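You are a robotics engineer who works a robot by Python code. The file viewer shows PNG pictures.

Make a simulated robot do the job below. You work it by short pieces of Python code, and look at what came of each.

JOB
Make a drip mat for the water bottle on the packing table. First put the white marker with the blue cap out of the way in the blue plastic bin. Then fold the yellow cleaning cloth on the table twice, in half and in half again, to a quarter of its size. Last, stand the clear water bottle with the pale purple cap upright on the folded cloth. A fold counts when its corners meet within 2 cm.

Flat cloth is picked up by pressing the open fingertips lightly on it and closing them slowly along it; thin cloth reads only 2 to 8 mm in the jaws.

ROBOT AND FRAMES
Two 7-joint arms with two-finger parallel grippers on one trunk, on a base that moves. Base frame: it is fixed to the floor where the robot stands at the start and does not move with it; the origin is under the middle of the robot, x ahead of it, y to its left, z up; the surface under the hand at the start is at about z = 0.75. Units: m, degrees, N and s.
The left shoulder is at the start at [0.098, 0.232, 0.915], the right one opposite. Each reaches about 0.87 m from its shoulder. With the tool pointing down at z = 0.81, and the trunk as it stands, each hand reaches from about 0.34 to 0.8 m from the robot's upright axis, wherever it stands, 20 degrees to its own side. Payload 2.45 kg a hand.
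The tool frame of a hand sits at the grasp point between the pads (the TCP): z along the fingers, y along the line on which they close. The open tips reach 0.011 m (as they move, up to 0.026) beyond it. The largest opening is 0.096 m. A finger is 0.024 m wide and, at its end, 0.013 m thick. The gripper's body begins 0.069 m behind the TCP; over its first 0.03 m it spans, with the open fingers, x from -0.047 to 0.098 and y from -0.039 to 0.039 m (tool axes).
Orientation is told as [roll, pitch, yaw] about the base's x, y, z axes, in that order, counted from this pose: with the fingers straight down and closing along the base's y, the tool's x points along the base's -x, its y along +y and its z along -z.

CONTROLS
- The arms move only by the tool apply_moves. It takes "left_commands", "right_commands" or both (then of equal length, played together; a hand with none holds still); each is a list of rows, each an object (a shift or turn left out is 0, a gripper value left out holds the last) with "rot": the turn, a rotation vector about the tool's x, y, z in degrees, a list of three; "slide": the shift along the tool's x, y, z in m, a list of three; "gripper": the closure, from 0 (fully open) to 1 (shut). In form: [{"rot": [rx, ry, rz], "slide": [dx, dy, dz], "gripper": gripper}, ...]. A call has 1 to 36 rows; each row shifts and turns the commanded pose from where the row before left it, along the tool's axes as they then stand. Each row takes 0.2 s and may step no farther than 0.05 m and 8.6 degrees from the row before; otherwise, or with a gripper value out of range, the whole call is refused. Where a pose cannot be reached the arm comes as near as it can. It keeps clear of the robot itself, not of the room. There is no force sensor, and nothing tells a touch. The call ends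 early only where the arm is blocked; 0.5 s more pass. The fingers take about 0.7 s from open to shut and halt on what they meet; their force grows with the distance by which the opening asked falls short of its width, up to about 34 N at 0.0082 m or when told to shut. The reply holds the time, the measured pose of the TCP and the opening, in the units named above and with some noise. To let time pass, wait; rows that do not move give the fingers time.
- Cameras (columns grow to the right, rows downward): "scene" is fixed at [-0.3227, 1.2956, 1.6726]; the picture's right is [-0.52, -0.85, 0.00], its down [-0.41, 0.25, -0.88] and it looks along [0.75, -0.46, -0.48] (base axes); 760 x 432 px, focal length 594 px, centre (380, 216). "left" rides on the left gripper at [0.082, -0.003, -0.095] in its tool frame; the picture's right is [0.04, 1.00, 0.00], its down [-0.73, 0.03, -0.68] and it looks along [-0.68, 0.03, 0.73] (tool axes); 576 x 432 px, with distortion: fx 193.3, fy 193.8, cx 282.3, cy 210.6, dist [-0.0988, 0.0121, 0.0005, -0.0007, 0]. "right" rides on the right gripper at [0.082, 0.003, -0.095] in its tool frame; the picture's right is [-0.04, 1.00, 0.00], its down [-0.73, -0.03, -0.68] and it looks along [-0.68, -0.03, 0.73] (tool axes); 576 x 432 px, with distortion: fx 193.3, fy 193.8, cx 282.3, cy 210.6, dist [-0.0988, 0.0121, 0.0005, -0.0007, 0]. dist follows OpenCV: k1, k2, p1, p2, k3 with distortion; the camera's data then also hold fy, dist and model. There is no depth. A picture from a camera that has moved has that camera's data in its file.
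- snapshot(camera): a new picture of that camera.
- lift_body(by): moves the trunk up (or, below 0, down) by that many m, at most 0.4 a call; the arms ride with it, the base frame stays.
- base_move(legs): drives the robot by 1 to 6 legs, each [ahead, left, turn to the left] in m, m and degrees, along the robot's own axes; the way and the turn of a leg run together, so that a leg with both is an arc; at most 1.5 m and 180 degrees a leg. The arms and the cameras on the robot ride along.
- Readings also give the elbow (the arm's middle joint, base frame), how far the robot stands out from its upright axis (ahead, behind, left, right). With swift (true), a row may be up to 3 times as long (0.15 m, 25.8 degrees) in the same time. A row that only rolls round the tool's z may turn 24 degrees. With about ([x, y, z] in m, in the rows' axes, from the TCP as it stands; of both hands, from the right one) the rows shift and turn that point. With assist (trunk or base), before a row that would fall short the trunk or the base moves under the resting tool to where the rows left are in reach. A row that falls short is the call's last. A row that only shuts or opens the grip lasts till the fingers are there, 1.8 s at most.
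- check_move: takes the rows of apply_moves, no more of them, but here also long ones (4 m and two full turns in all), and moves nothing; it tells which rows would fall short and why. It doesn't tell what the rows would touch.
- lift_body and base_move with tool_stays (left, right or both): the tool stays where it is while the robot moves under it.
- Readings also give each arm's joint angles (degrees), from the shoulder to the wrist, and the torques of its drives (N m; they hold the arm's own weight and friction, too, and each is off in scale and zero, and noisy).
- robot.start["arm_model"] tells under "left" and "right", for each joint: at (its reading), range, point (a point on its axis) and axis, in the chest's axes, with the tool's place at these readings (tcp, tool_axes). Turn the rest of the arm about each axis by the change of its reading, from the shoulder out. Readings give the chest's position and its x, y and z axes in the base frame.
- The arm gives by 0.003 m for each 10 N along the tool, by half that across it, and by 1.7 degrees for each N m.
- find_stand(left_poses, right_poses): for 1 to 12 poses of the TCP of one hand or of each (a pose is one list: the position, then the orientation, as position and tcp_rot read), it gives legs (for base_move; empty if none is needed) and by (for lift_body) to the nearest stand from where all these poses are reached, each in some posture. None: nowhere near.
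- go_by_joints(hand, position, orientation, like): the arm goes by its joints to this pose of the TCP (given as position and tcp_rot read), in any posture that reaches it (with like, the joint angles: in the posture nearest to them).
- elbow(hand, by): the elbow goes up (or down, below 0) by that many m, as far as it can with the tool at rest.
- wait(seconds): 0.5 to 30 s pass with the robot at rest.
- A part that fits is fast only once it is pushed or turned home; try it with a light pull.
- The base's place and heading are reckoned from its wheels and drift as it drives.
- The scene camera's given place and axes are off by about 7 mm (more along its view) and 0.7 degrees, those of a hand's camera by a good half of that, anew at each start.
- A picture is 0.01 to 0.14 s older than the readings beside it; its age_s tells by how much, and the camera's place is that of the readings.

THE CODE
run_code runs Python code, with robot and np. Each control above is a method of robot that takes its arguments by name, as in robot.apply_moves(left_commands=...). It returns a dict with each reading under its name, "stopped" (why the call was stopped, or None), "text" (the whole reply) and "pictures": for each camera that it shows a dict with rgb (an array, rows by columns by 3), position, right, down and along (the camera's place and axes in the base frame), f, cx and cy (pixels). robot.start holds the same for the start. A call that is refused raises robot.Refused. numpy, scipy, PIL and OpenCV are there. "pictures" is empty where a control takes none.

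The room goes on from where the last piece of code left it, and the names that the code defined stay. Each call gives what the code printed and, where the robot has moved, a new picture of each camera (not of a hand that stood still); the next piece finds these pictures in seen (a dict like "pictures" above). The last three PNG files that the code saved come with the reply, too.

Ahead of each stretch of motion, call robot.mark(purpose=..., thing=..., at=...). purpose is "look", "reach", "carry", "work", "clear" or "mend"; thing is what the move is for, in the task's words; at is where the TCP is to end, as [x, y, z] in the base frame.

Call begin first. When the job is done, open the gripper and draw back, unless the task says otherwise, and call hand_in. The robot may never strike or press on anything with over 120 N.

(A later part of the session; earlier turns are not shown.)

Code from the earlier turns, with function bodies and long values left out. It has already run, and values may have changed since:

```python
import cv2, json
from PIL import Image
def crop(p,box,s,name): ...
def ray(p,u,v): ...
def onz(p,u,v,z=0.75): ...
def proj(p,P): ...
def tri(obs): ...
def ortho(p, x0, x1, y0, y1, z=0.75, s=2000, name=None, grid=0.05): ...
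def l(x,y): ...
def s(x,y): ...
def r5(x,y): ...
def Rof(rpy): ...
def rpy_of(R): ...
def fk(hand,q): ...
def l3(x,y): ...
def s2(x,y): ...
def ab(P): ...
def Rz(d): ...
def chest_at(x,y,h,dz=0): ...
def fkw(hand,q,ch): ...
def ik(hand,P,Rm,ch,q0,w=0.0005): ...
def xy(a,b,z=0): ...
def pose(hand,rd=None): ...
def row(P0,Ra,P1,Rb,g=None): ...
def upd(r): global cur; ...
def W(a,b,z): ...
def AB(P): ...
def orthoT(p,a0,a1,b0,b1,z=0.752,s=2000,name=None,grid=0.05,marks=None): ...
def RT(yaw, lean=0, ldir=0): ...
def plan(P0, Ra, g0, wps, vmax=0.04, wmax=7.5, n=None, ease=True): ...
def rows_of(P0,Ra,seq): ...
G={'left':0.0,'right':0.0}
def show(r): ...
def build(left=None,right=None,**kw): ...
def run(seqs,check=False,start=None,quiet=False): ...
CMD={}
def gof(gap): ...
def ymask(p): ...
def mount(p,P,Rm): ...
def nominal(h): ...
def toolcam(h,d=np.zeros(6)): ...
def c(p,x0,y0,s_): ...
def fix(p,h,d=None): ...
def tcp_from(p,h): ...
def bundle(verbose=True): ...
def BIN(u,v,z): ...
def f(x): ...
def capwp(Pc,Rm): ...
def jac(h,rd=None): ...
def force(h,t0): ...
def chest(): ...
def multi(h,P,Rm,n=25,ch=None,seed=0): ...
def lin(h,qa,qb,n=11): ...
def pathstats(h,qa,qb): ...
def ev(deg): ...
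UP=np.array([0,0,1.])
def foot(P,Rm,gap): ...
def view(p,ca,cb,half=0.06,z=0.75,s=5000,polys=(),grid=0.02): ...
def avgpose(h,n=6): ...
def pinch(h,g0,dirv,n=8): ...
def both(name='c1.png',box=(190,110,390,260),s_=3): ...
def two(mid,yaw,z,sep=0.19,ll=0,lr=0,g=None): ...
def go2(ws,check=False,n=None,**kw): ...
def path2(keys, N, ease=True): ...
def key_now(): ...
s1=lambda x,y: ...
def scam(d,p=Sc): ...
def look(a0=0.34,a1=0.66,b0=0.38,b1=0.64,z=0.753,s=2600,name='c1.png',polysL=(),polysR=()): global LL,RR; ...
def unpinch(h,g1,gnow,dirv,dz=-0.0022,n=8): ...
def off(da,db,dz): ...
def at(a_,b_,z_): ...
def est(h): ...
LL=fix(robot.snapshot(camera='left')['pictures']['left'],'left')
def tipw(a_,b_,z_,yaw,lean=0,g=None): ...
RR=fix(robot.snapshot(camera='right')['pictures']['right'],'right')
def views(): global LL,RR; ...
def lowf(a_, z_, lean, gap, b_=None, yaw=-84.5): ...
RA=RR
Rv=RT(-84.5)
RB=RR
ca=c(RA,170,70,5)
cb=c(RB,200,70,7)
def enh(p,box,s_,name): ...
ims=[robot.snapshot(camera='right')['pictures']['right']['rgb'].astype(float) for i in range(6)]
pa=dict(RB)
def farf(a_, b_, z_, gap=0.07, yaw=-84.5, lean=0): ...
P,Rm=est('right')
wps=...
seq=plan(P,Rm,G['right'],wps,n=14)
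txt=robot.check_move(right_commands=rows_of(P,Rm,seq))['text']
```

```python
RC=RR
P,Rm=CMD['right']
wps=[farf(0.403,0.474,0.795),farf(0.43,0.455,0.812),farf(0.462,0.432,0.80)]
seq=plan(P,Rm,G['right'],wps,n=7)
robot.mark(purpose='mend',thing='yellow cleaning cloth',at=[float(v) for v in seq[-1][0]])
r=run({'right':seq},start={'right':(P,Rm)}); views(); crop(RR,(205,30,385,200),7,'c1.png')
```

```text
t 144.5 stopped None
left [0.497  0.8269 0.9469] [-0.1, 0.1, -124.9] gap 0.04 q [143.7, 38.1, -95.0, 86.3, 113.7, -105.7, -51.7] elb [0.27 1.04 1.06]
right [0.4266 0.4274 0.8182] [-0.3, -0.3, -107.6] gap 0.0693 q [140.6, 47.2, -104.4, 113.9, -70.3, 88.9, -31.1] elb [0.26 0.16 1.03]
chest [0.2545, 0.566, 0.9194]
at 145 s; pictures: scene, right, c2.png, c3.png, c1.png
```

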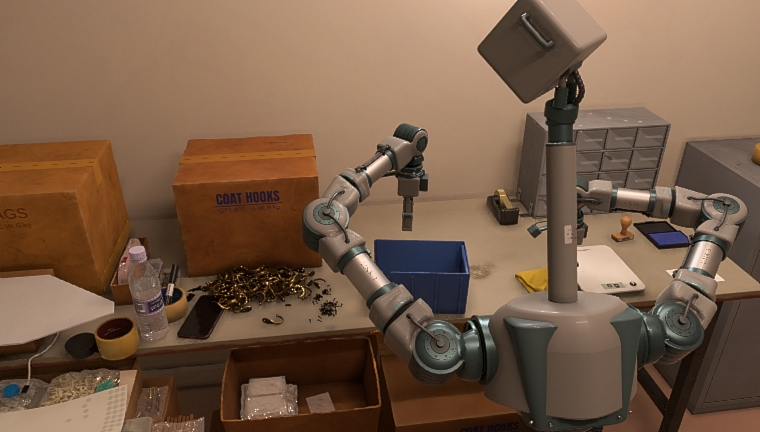

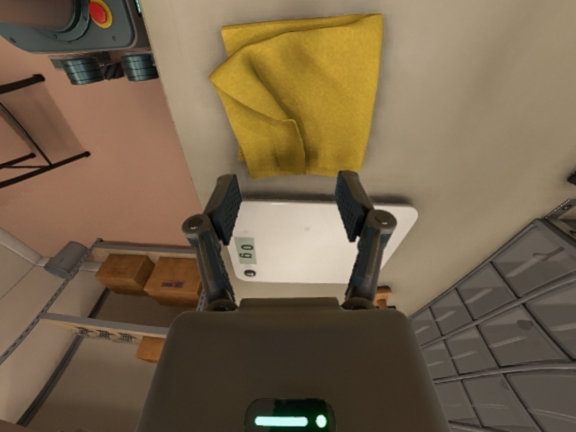

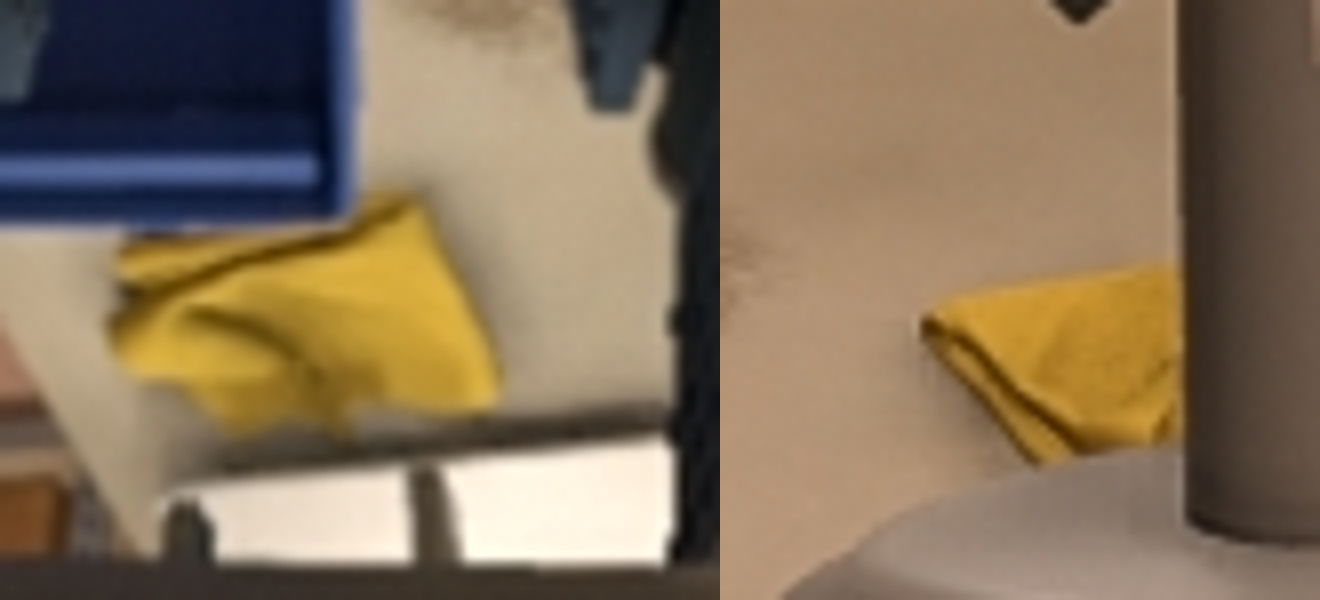

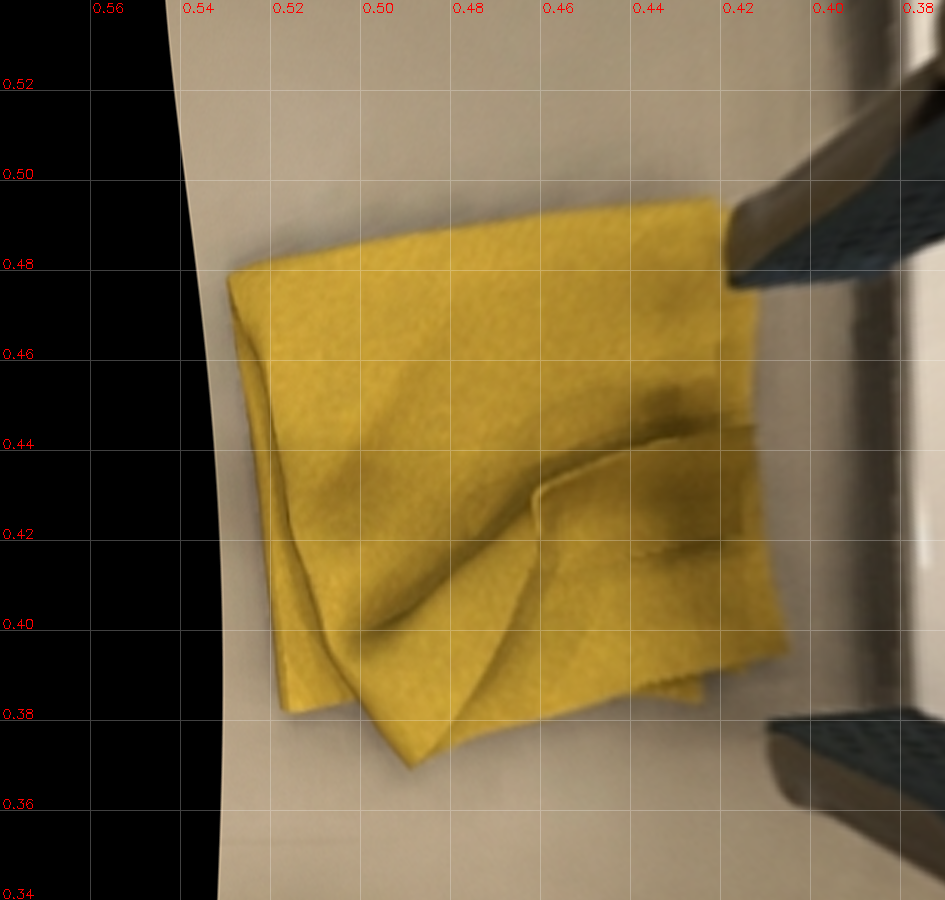

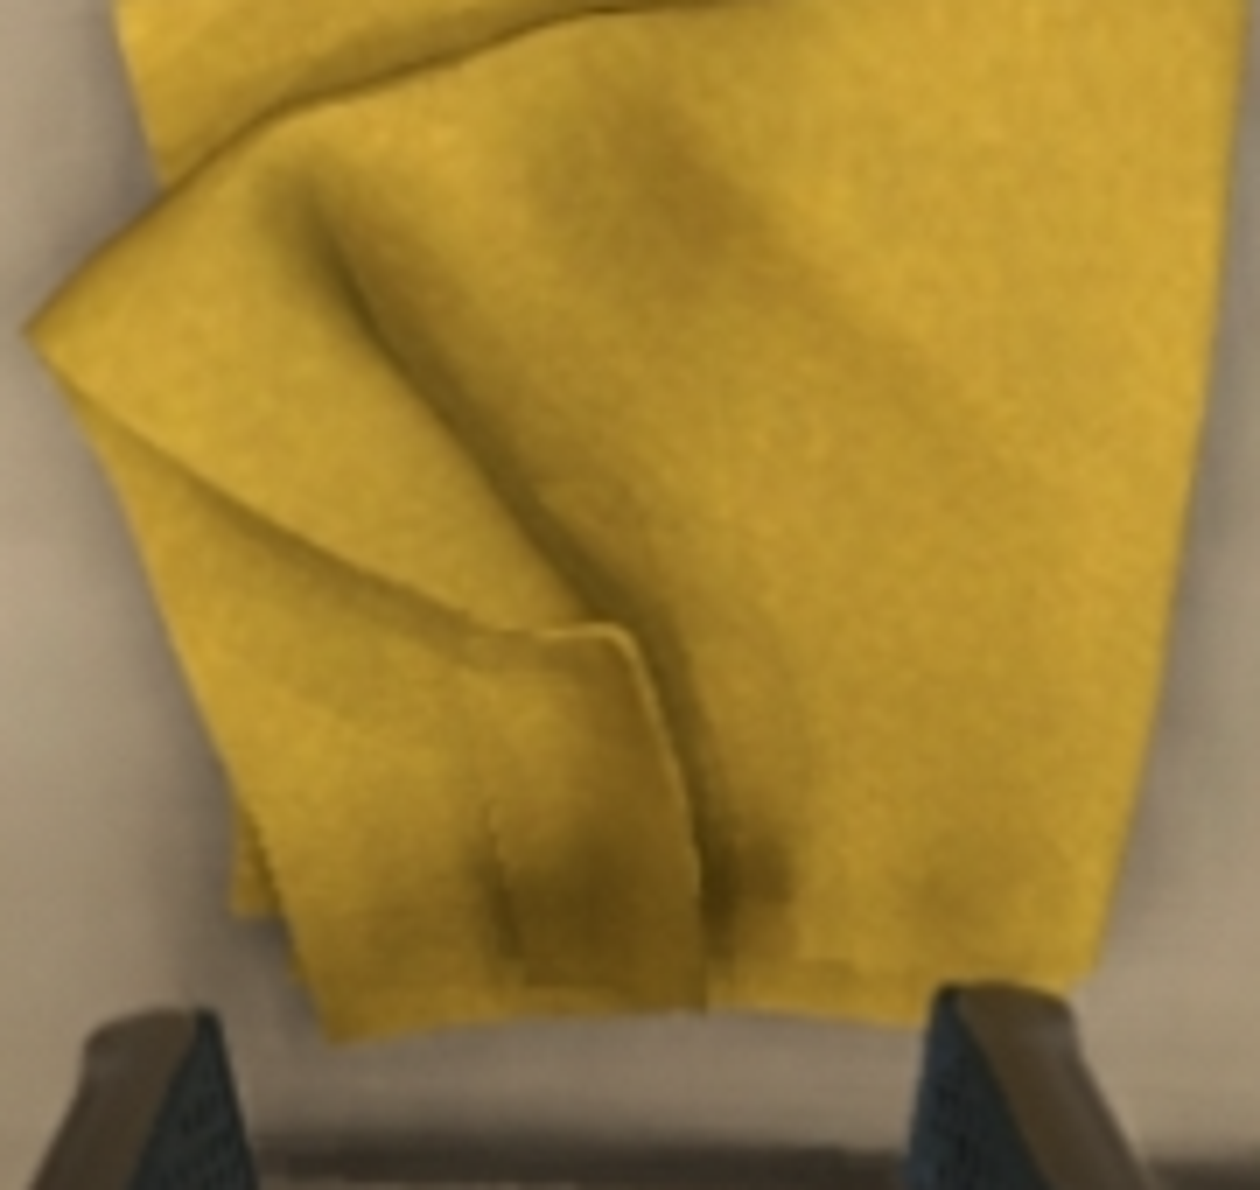

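```python
RD=RR
P,Rm=CMD['right']
wps=[farf(0.461,0.438,0.777),farf(0.457,0.438,0.7600),farf(0.441,0.437,0.7600),farf(0.425,0.436,0.7655),farf(0.410,0.435,0.768),farf(0.392,0.434,0.764)]
seq=plan(P,Rm,G['right'],wps,n=15)
txt=robot.check_move(right_commands=rows_of(P,Rm,seq))['text']; print(txt)
if 'every row' in txt:
    robot.mark(purpose='mend',thing='yellow cleaning cloth',at=[float(v) for v in seq[-1][0]])
    r=run({'right':seq},start={'right':(P,Rm)}); views(); crop(RR,(260,40,460,210),6,'c1.png')
```

```text
every row is in reach
t 147.8 stopped None
left [0.4968 0.8268 0.9472] [0.0, 0.1, -124.9] gap 0.04 q [143.3, 38.1, -95.2, 86.3, 113.6, -105.4, -51.8] elb [0.28 1.04 1.06]
right [0.3556 0.4308 0.7826] [-0.4, -0.3, -107.7] gap 0.0693 q [138.6, 52.4, -104.7, 130.0, -73.7, 85.3, -20.3] elb [0.24 0.14 1.01]
chest [0.2532, 0.5671, 0.9202]
at 148 s; pictures: scene, right, c2.png, c3.png, c1.png
```

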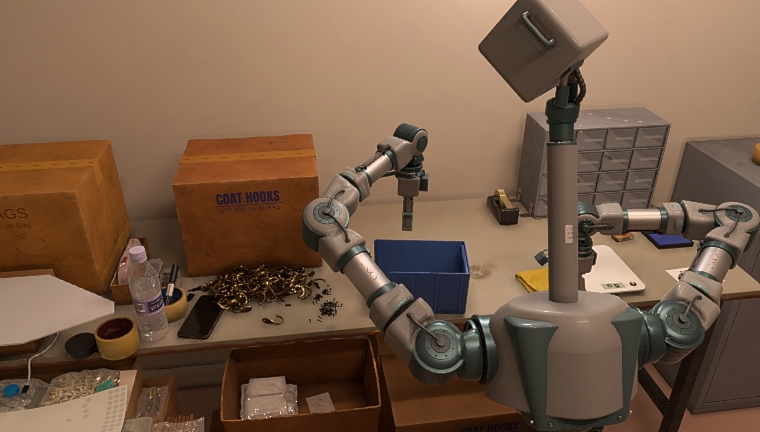

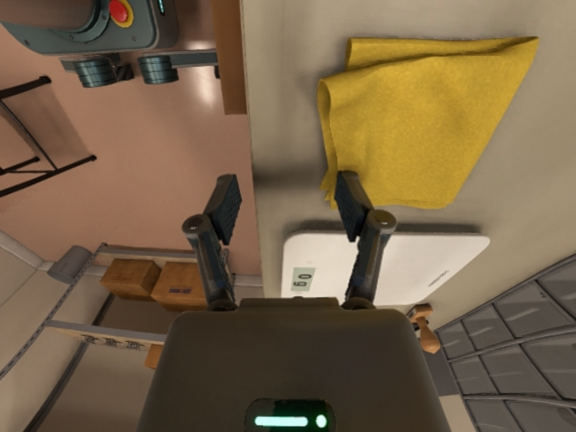

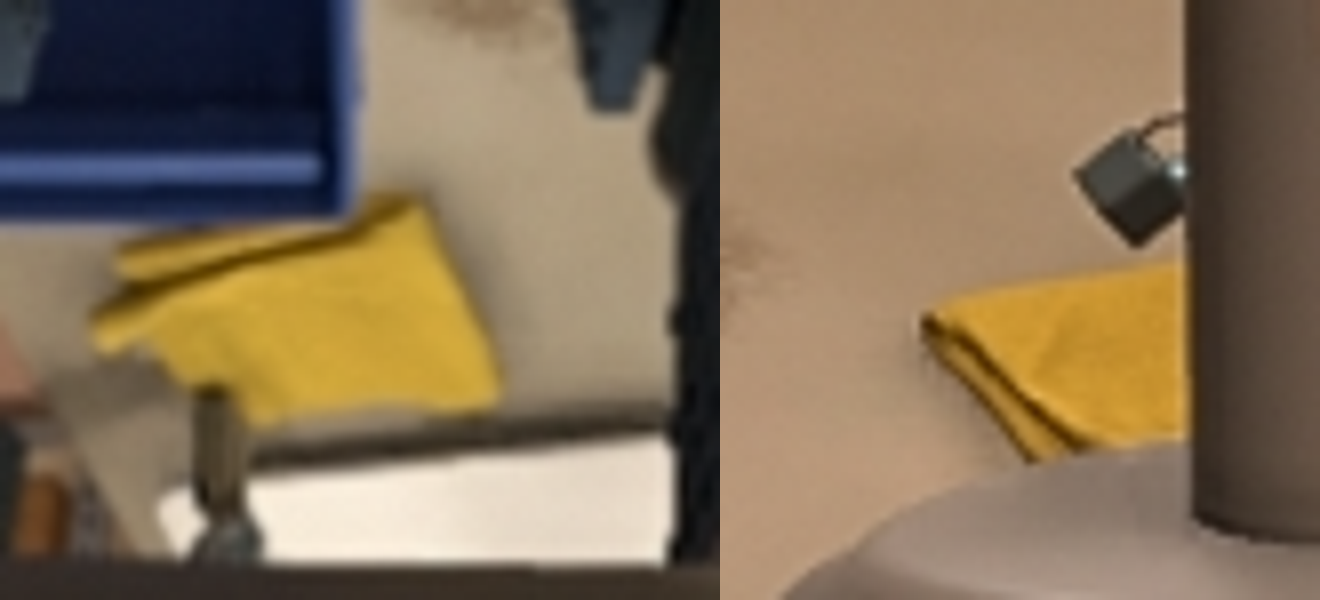

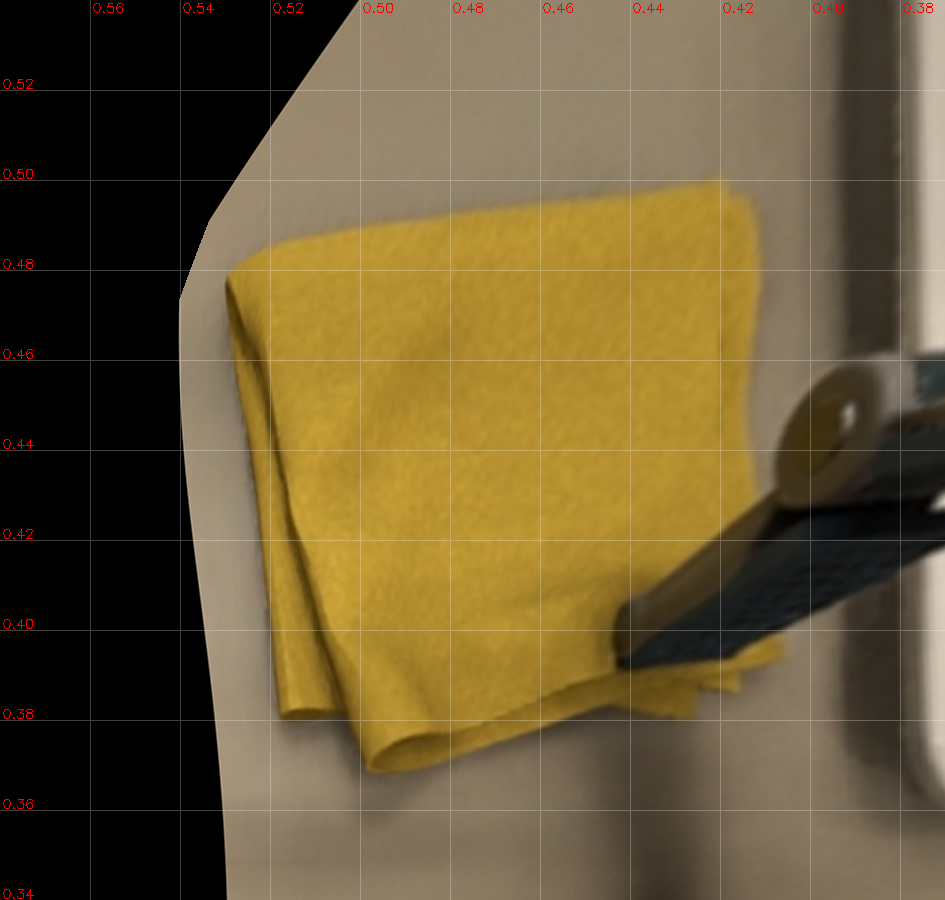

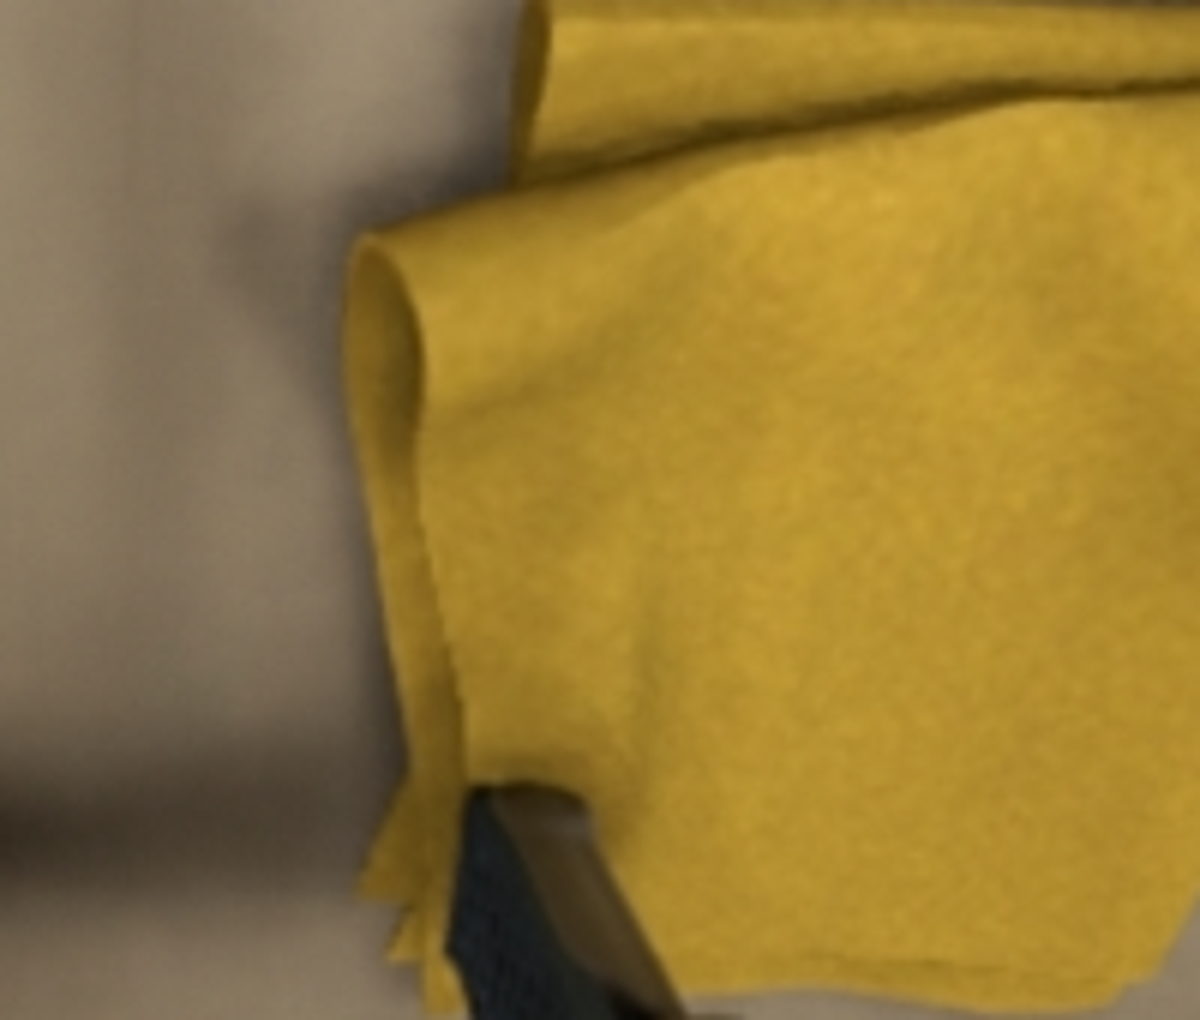

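```python
RE=RR
P,Rm=CMD['right']
seq=plan(P,Rm,G['right'],[(P+W(-0.002,0,0.025),Rm,None),(W(0.405,0.385,0.84),Rv,None)],n=6)
robot.mark(purpose='clear',thing='yellow cleaning cloth',at=[float(v) for v in seq[-1][0]])
r=run({'right':seq},start={'right':(P,Rm)}); views(); crop(RR,(225,70,325,150),12,'c1.png')
```

```text
t 150.0 stopped None
left [0.4969 0.8267 0.9472] [0.0, 0.1, -124.9] gap 0.04 q [143.2, 38.1, -95.2, 86.4, 113.6, -105.3, -51.8] elb [0.28 1.04 1.06]
right [0.4055 0.3868 0.8391] [-0.4, -0.3, -107.7] gap 0.0693 q [141.9, 54.8, -102.2, 117.4, -69.5, 93.6, -33.8] elb [0.23 0.13 1.02]
chest [0.2531, 0.567, 0.9206]
at 150 s; pictures: scene, right, c2.png, c3.png, c1.png
```

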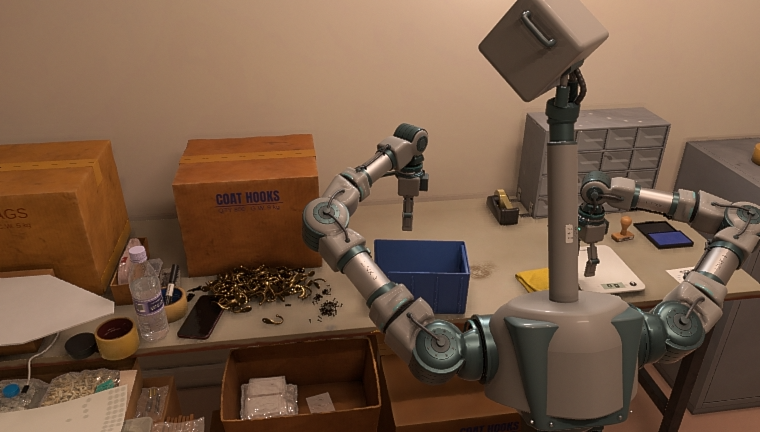

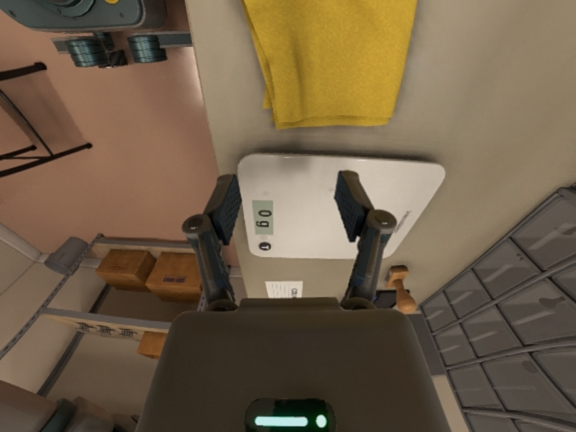

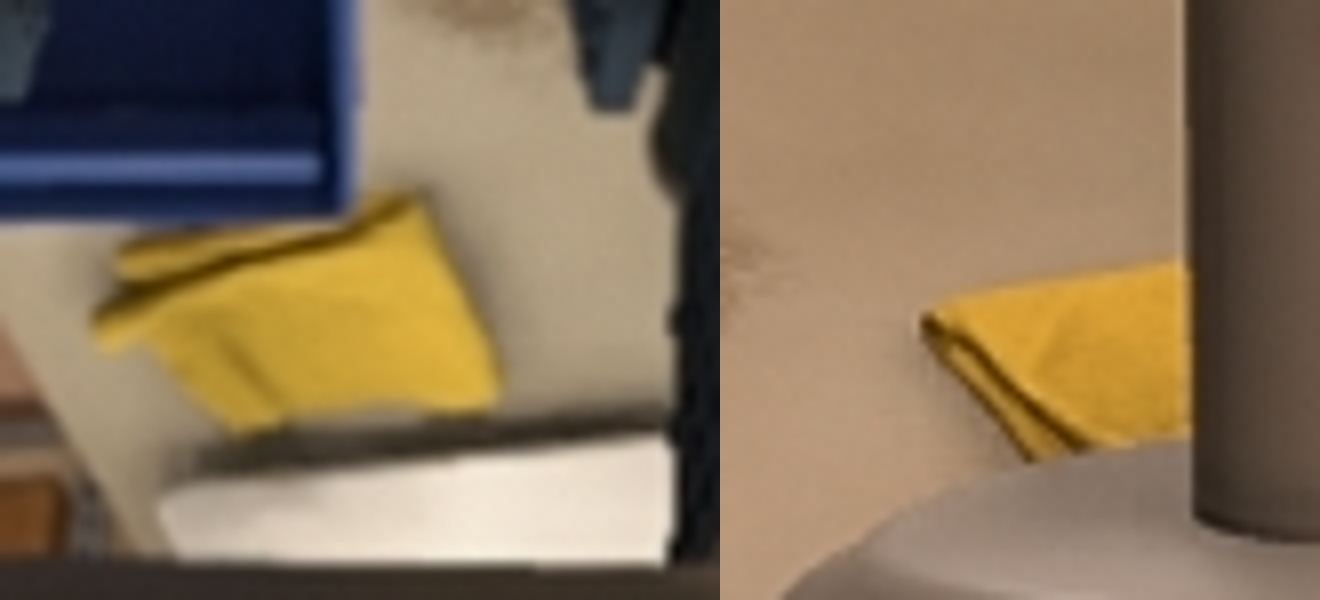

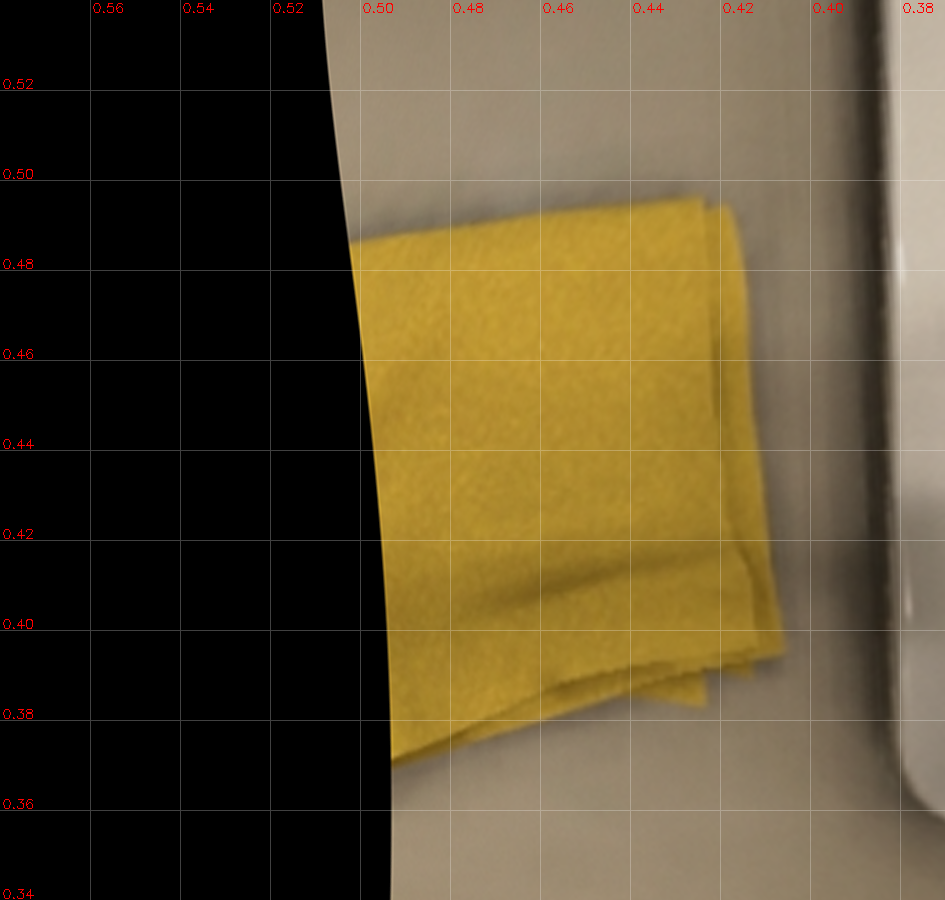

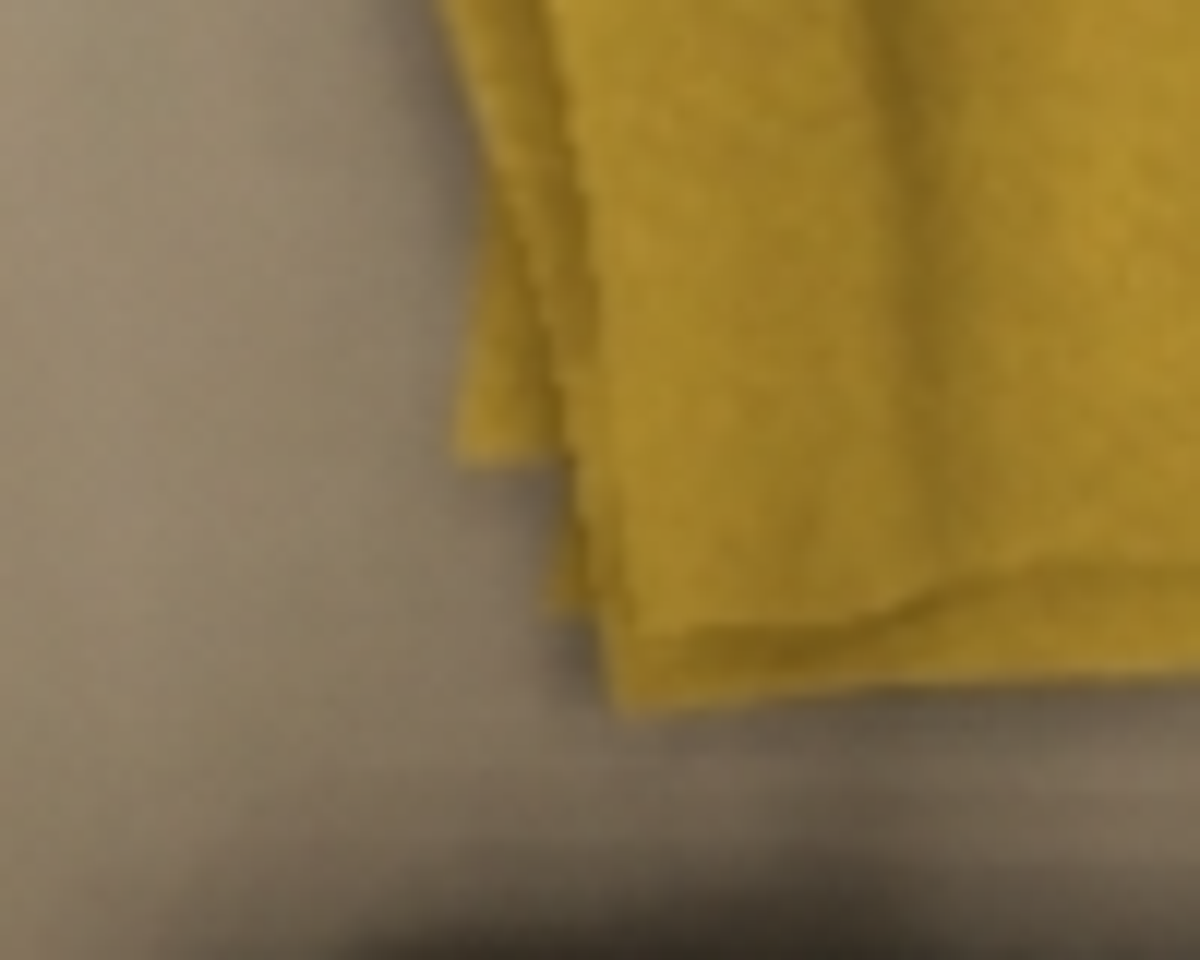

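```python
RF_=RR
cF=c(RF_,225,70,12); cE=c(RE,260,40,6); cD=c(RD,205,30,7)
for n_,v in {'T':[cF(455,465),cE(358,893),cD(232,917)],'B':[cF(542,612),cE(385,960)],'C3':[cF(618,717),cE(427,1012),cD(333,1043)],'C4':[cF(637,632)]}.items():
    if len(v)>1: X,e=tri(v); print(n_,AB(X).round(4),e)
    else: print(n_,[AB(onz(*v[0],z=z)).round(4) for z in (0.757,0.765)])
crop(RE,(300,25,400,145),9,'c1.png'); crop(RD,(195,10,295,130),9,'c2.png')
print(AB(RE['position']),AB(RD['position']),AB(RF_['position']))
for n_,v in {'upper crease, lower lip':[cE(352,250),cD(22,330)],'lower crease':[(RE,347,39.5),(RD,221,28.5)]}.items():
    X,e=tri(v); print(n_,AB(X).round(4),e)
for z in (0.755,0.76,0.765,0.77): print(z,AB(onz(*cE(368,232),z=z)).round(4),AB(onz(*cE(425,350),z=z)).round(4),AB(onz(*cE(345,330),z=z)).round(4))
```

```text
T [0.3824 0.4209 0.7482] [0.0002, 0.0006, 0.0008]
B [0.3885 0.4103 0.7479] [0.0004, 0.0004]
C3 [0.395  0.4039 0.7521] [0.0004, 0.0003, 0.0007]
C4 [array([0.3963, 0.4125, 0.757 ]), array([0.3965, 0.4151, 0.765 ])]
[0.34953715 0.51348675 0.87337057] [0.42119125 0.50994271 0.90907163] [0.39956039 0.46973618 0.92947545]
upper crease, lower lip [0.3688 0.493  0.7533] [0.0041, 0.0041]
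lower crease [0.3809 0.5168 0.7507] [0.0002, 0.0002]
0.755 [0.3697 0.4988 0.755 ] [0.3765 0.4895 0.755 ] [0.3688 0.4907 0.755 ]
0.76 [0.3688 0.4995 0.76  ] [0.3754 0.4905 0.76  ] [0.368  0.4916 0.76  ]
0.765 [0.368  0.5001 0.765 ] [0.3742 0.4915 0.765 ] [0.3672 0.4926 0.765 ]
0.77 [0.3671 0.5007 0.77  ] [0.3731 0.4925 0.77  ] [0.3663 0.4936 0.77  ]
at 150 s; pictures: c1.png, c2.png
```

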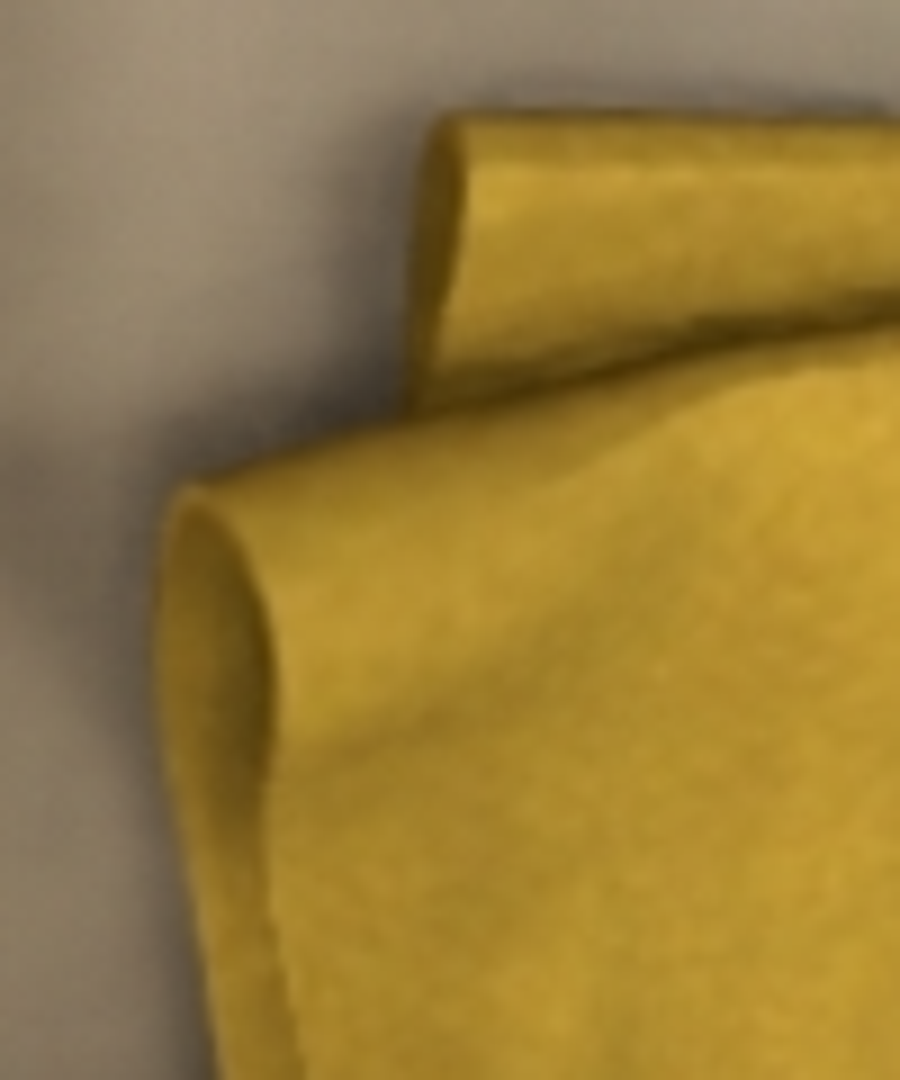

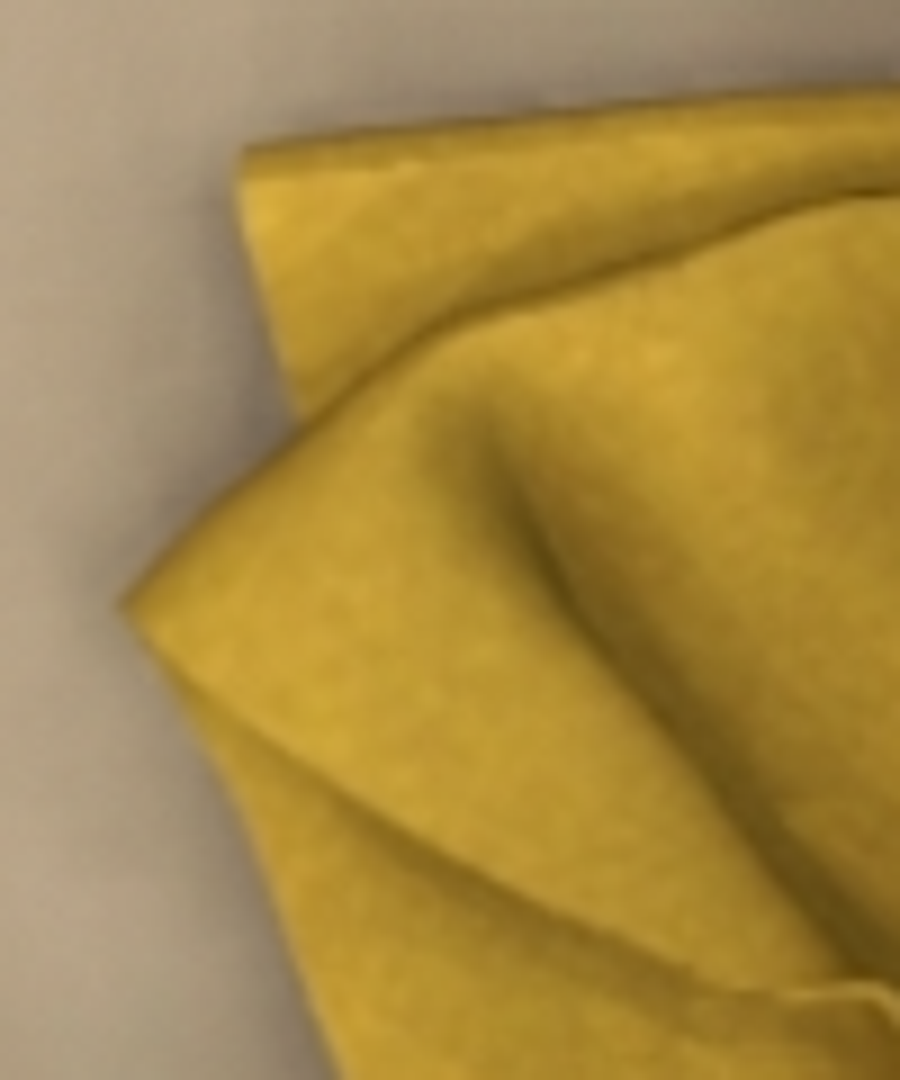

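```python
yawF=-15; Rf=RT(yawF); dF=ev(yawF+90); eF=ev(yawF); gapF=0.0195
anch=W(0.3848,0.5125,0)   # far inner corner of the anchoring finger
Pf=anch-dF*gapF/2-eF*0.012; Pf[2]=0.7762
P,Rm=est('right')
seq=plan(P,Rm,G['right'],[(W(0.385,0.46,0.835),RT(-40),gof(0.035)),(Pf+UP*0.024,Rf,gof(gapF))])
txt=robot.check_move(right_commands=rows_of(P,Rm,seq))['text']; print(txt,AB(Pf))
if 'every row' in txt:
    robot.mark(purpose='mend',thing='yellow cleaning cloth',at=[float(v) for v in Pf])
    r=run({'right':seq},start={'right':(P,Rm)})
    RR=fix(robot.snapshot(camera='right')['pictures']['right'],'right')
    Image.fromarray(np.hstack([view(p,0.385,0.495,half=0.04,z=0.753,s=8500,polys=foot(Pf,Rf,gapF),grid=0.01)[:680,:680] for p in (RR,RE)])).save('c1.png'); crop(RR,(190,120,360,250),7,'c2.png')
```

```text
every row is in reach [0.3706854  0.50618805 0.7762    ]
t 153.9 stopped None
left [0.4968 0.8273 0.947 ] [0.0, 0.0, -124.9] gap 0.04 q [143.4, 38.1, -95.1, 86.4, 113.6, -105.4, -51.8] elb [0.28 1.04 1.06]
right [0.3715 0.5059 0.8007] [0.0, -0.2, -37.7] gap 0.0195 q [133.8, 39.3, -96.2, 123.2, -72.5, 87.3, -82.6] elb [0.3  0.2  1.02]
chest [0.2537, 0.5674, 0.9198]
at 154 s; pictures: scene, right, c1.png, c2.png
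```

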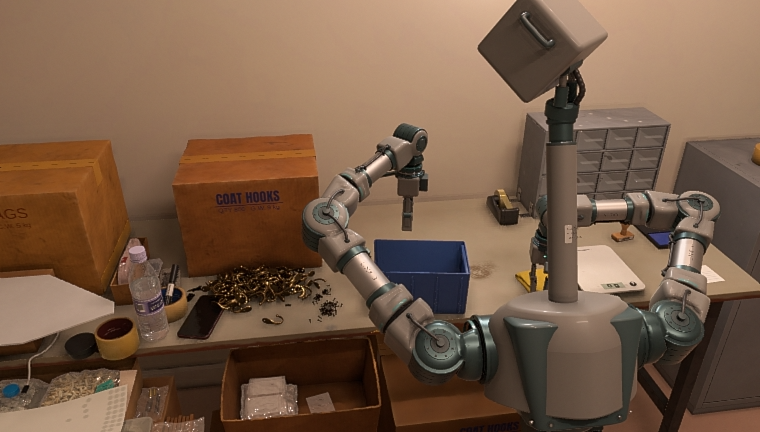

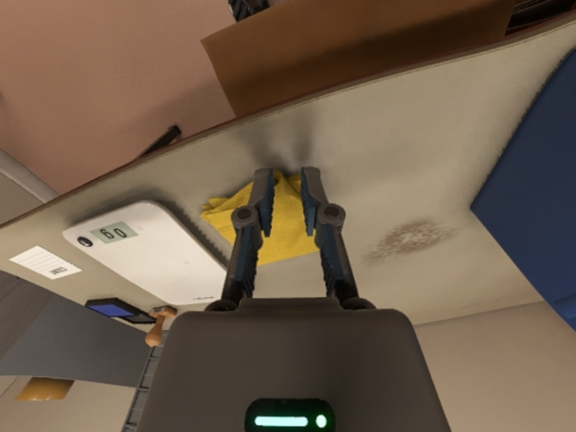

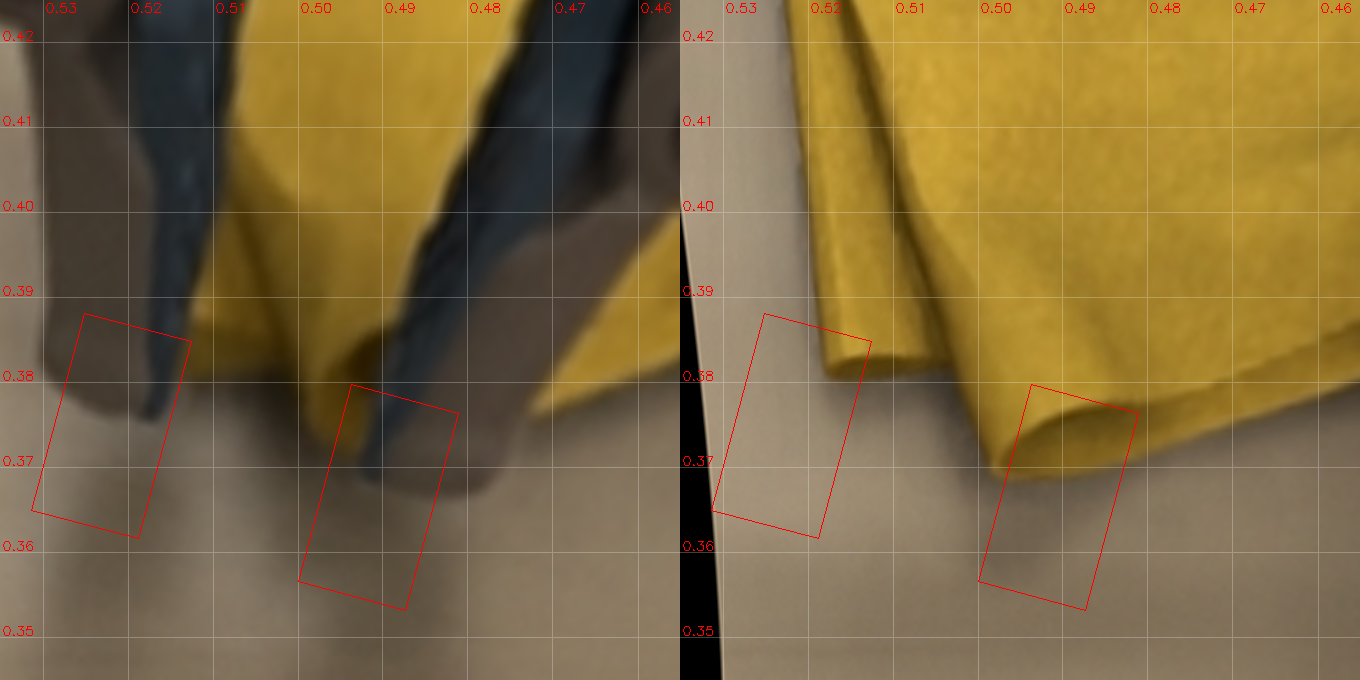

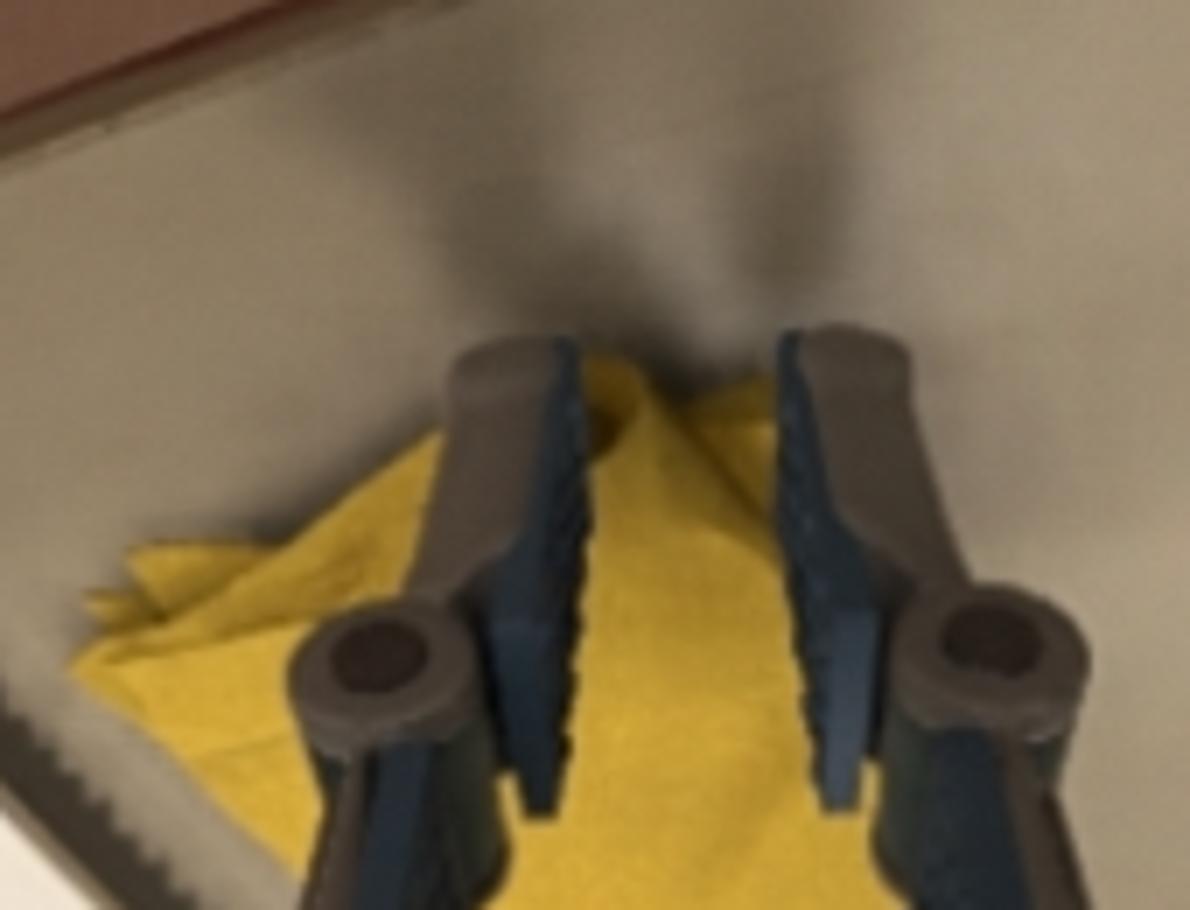

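```python
print(AB(Pf), dF, gapF, rpy_of(Rf))
print({h:(AB(CMD[h][0]),rpy_of(CMD[h][1])) for h in CMD}, G)
views()
```

```text
[0.3706854  0.50618805 0.7762    ] [0.61248947 0.79047874 0.        ] 0.0195 [  0.           0.         -37.76972663]
{'right': (array([0.3706854 , 0.50618805, 0.8002    ]), array([  0.        ,   0.        , -37.76972663])), 'left': (array([0.495, 0.828, 0.945]), array([   0.        ,    0.        , -124.76972663]))} {'left': 0.5833333333333333, 'right': 0.796875}
at 154 s; pictures: c1.png, c2.png, c3.png
```

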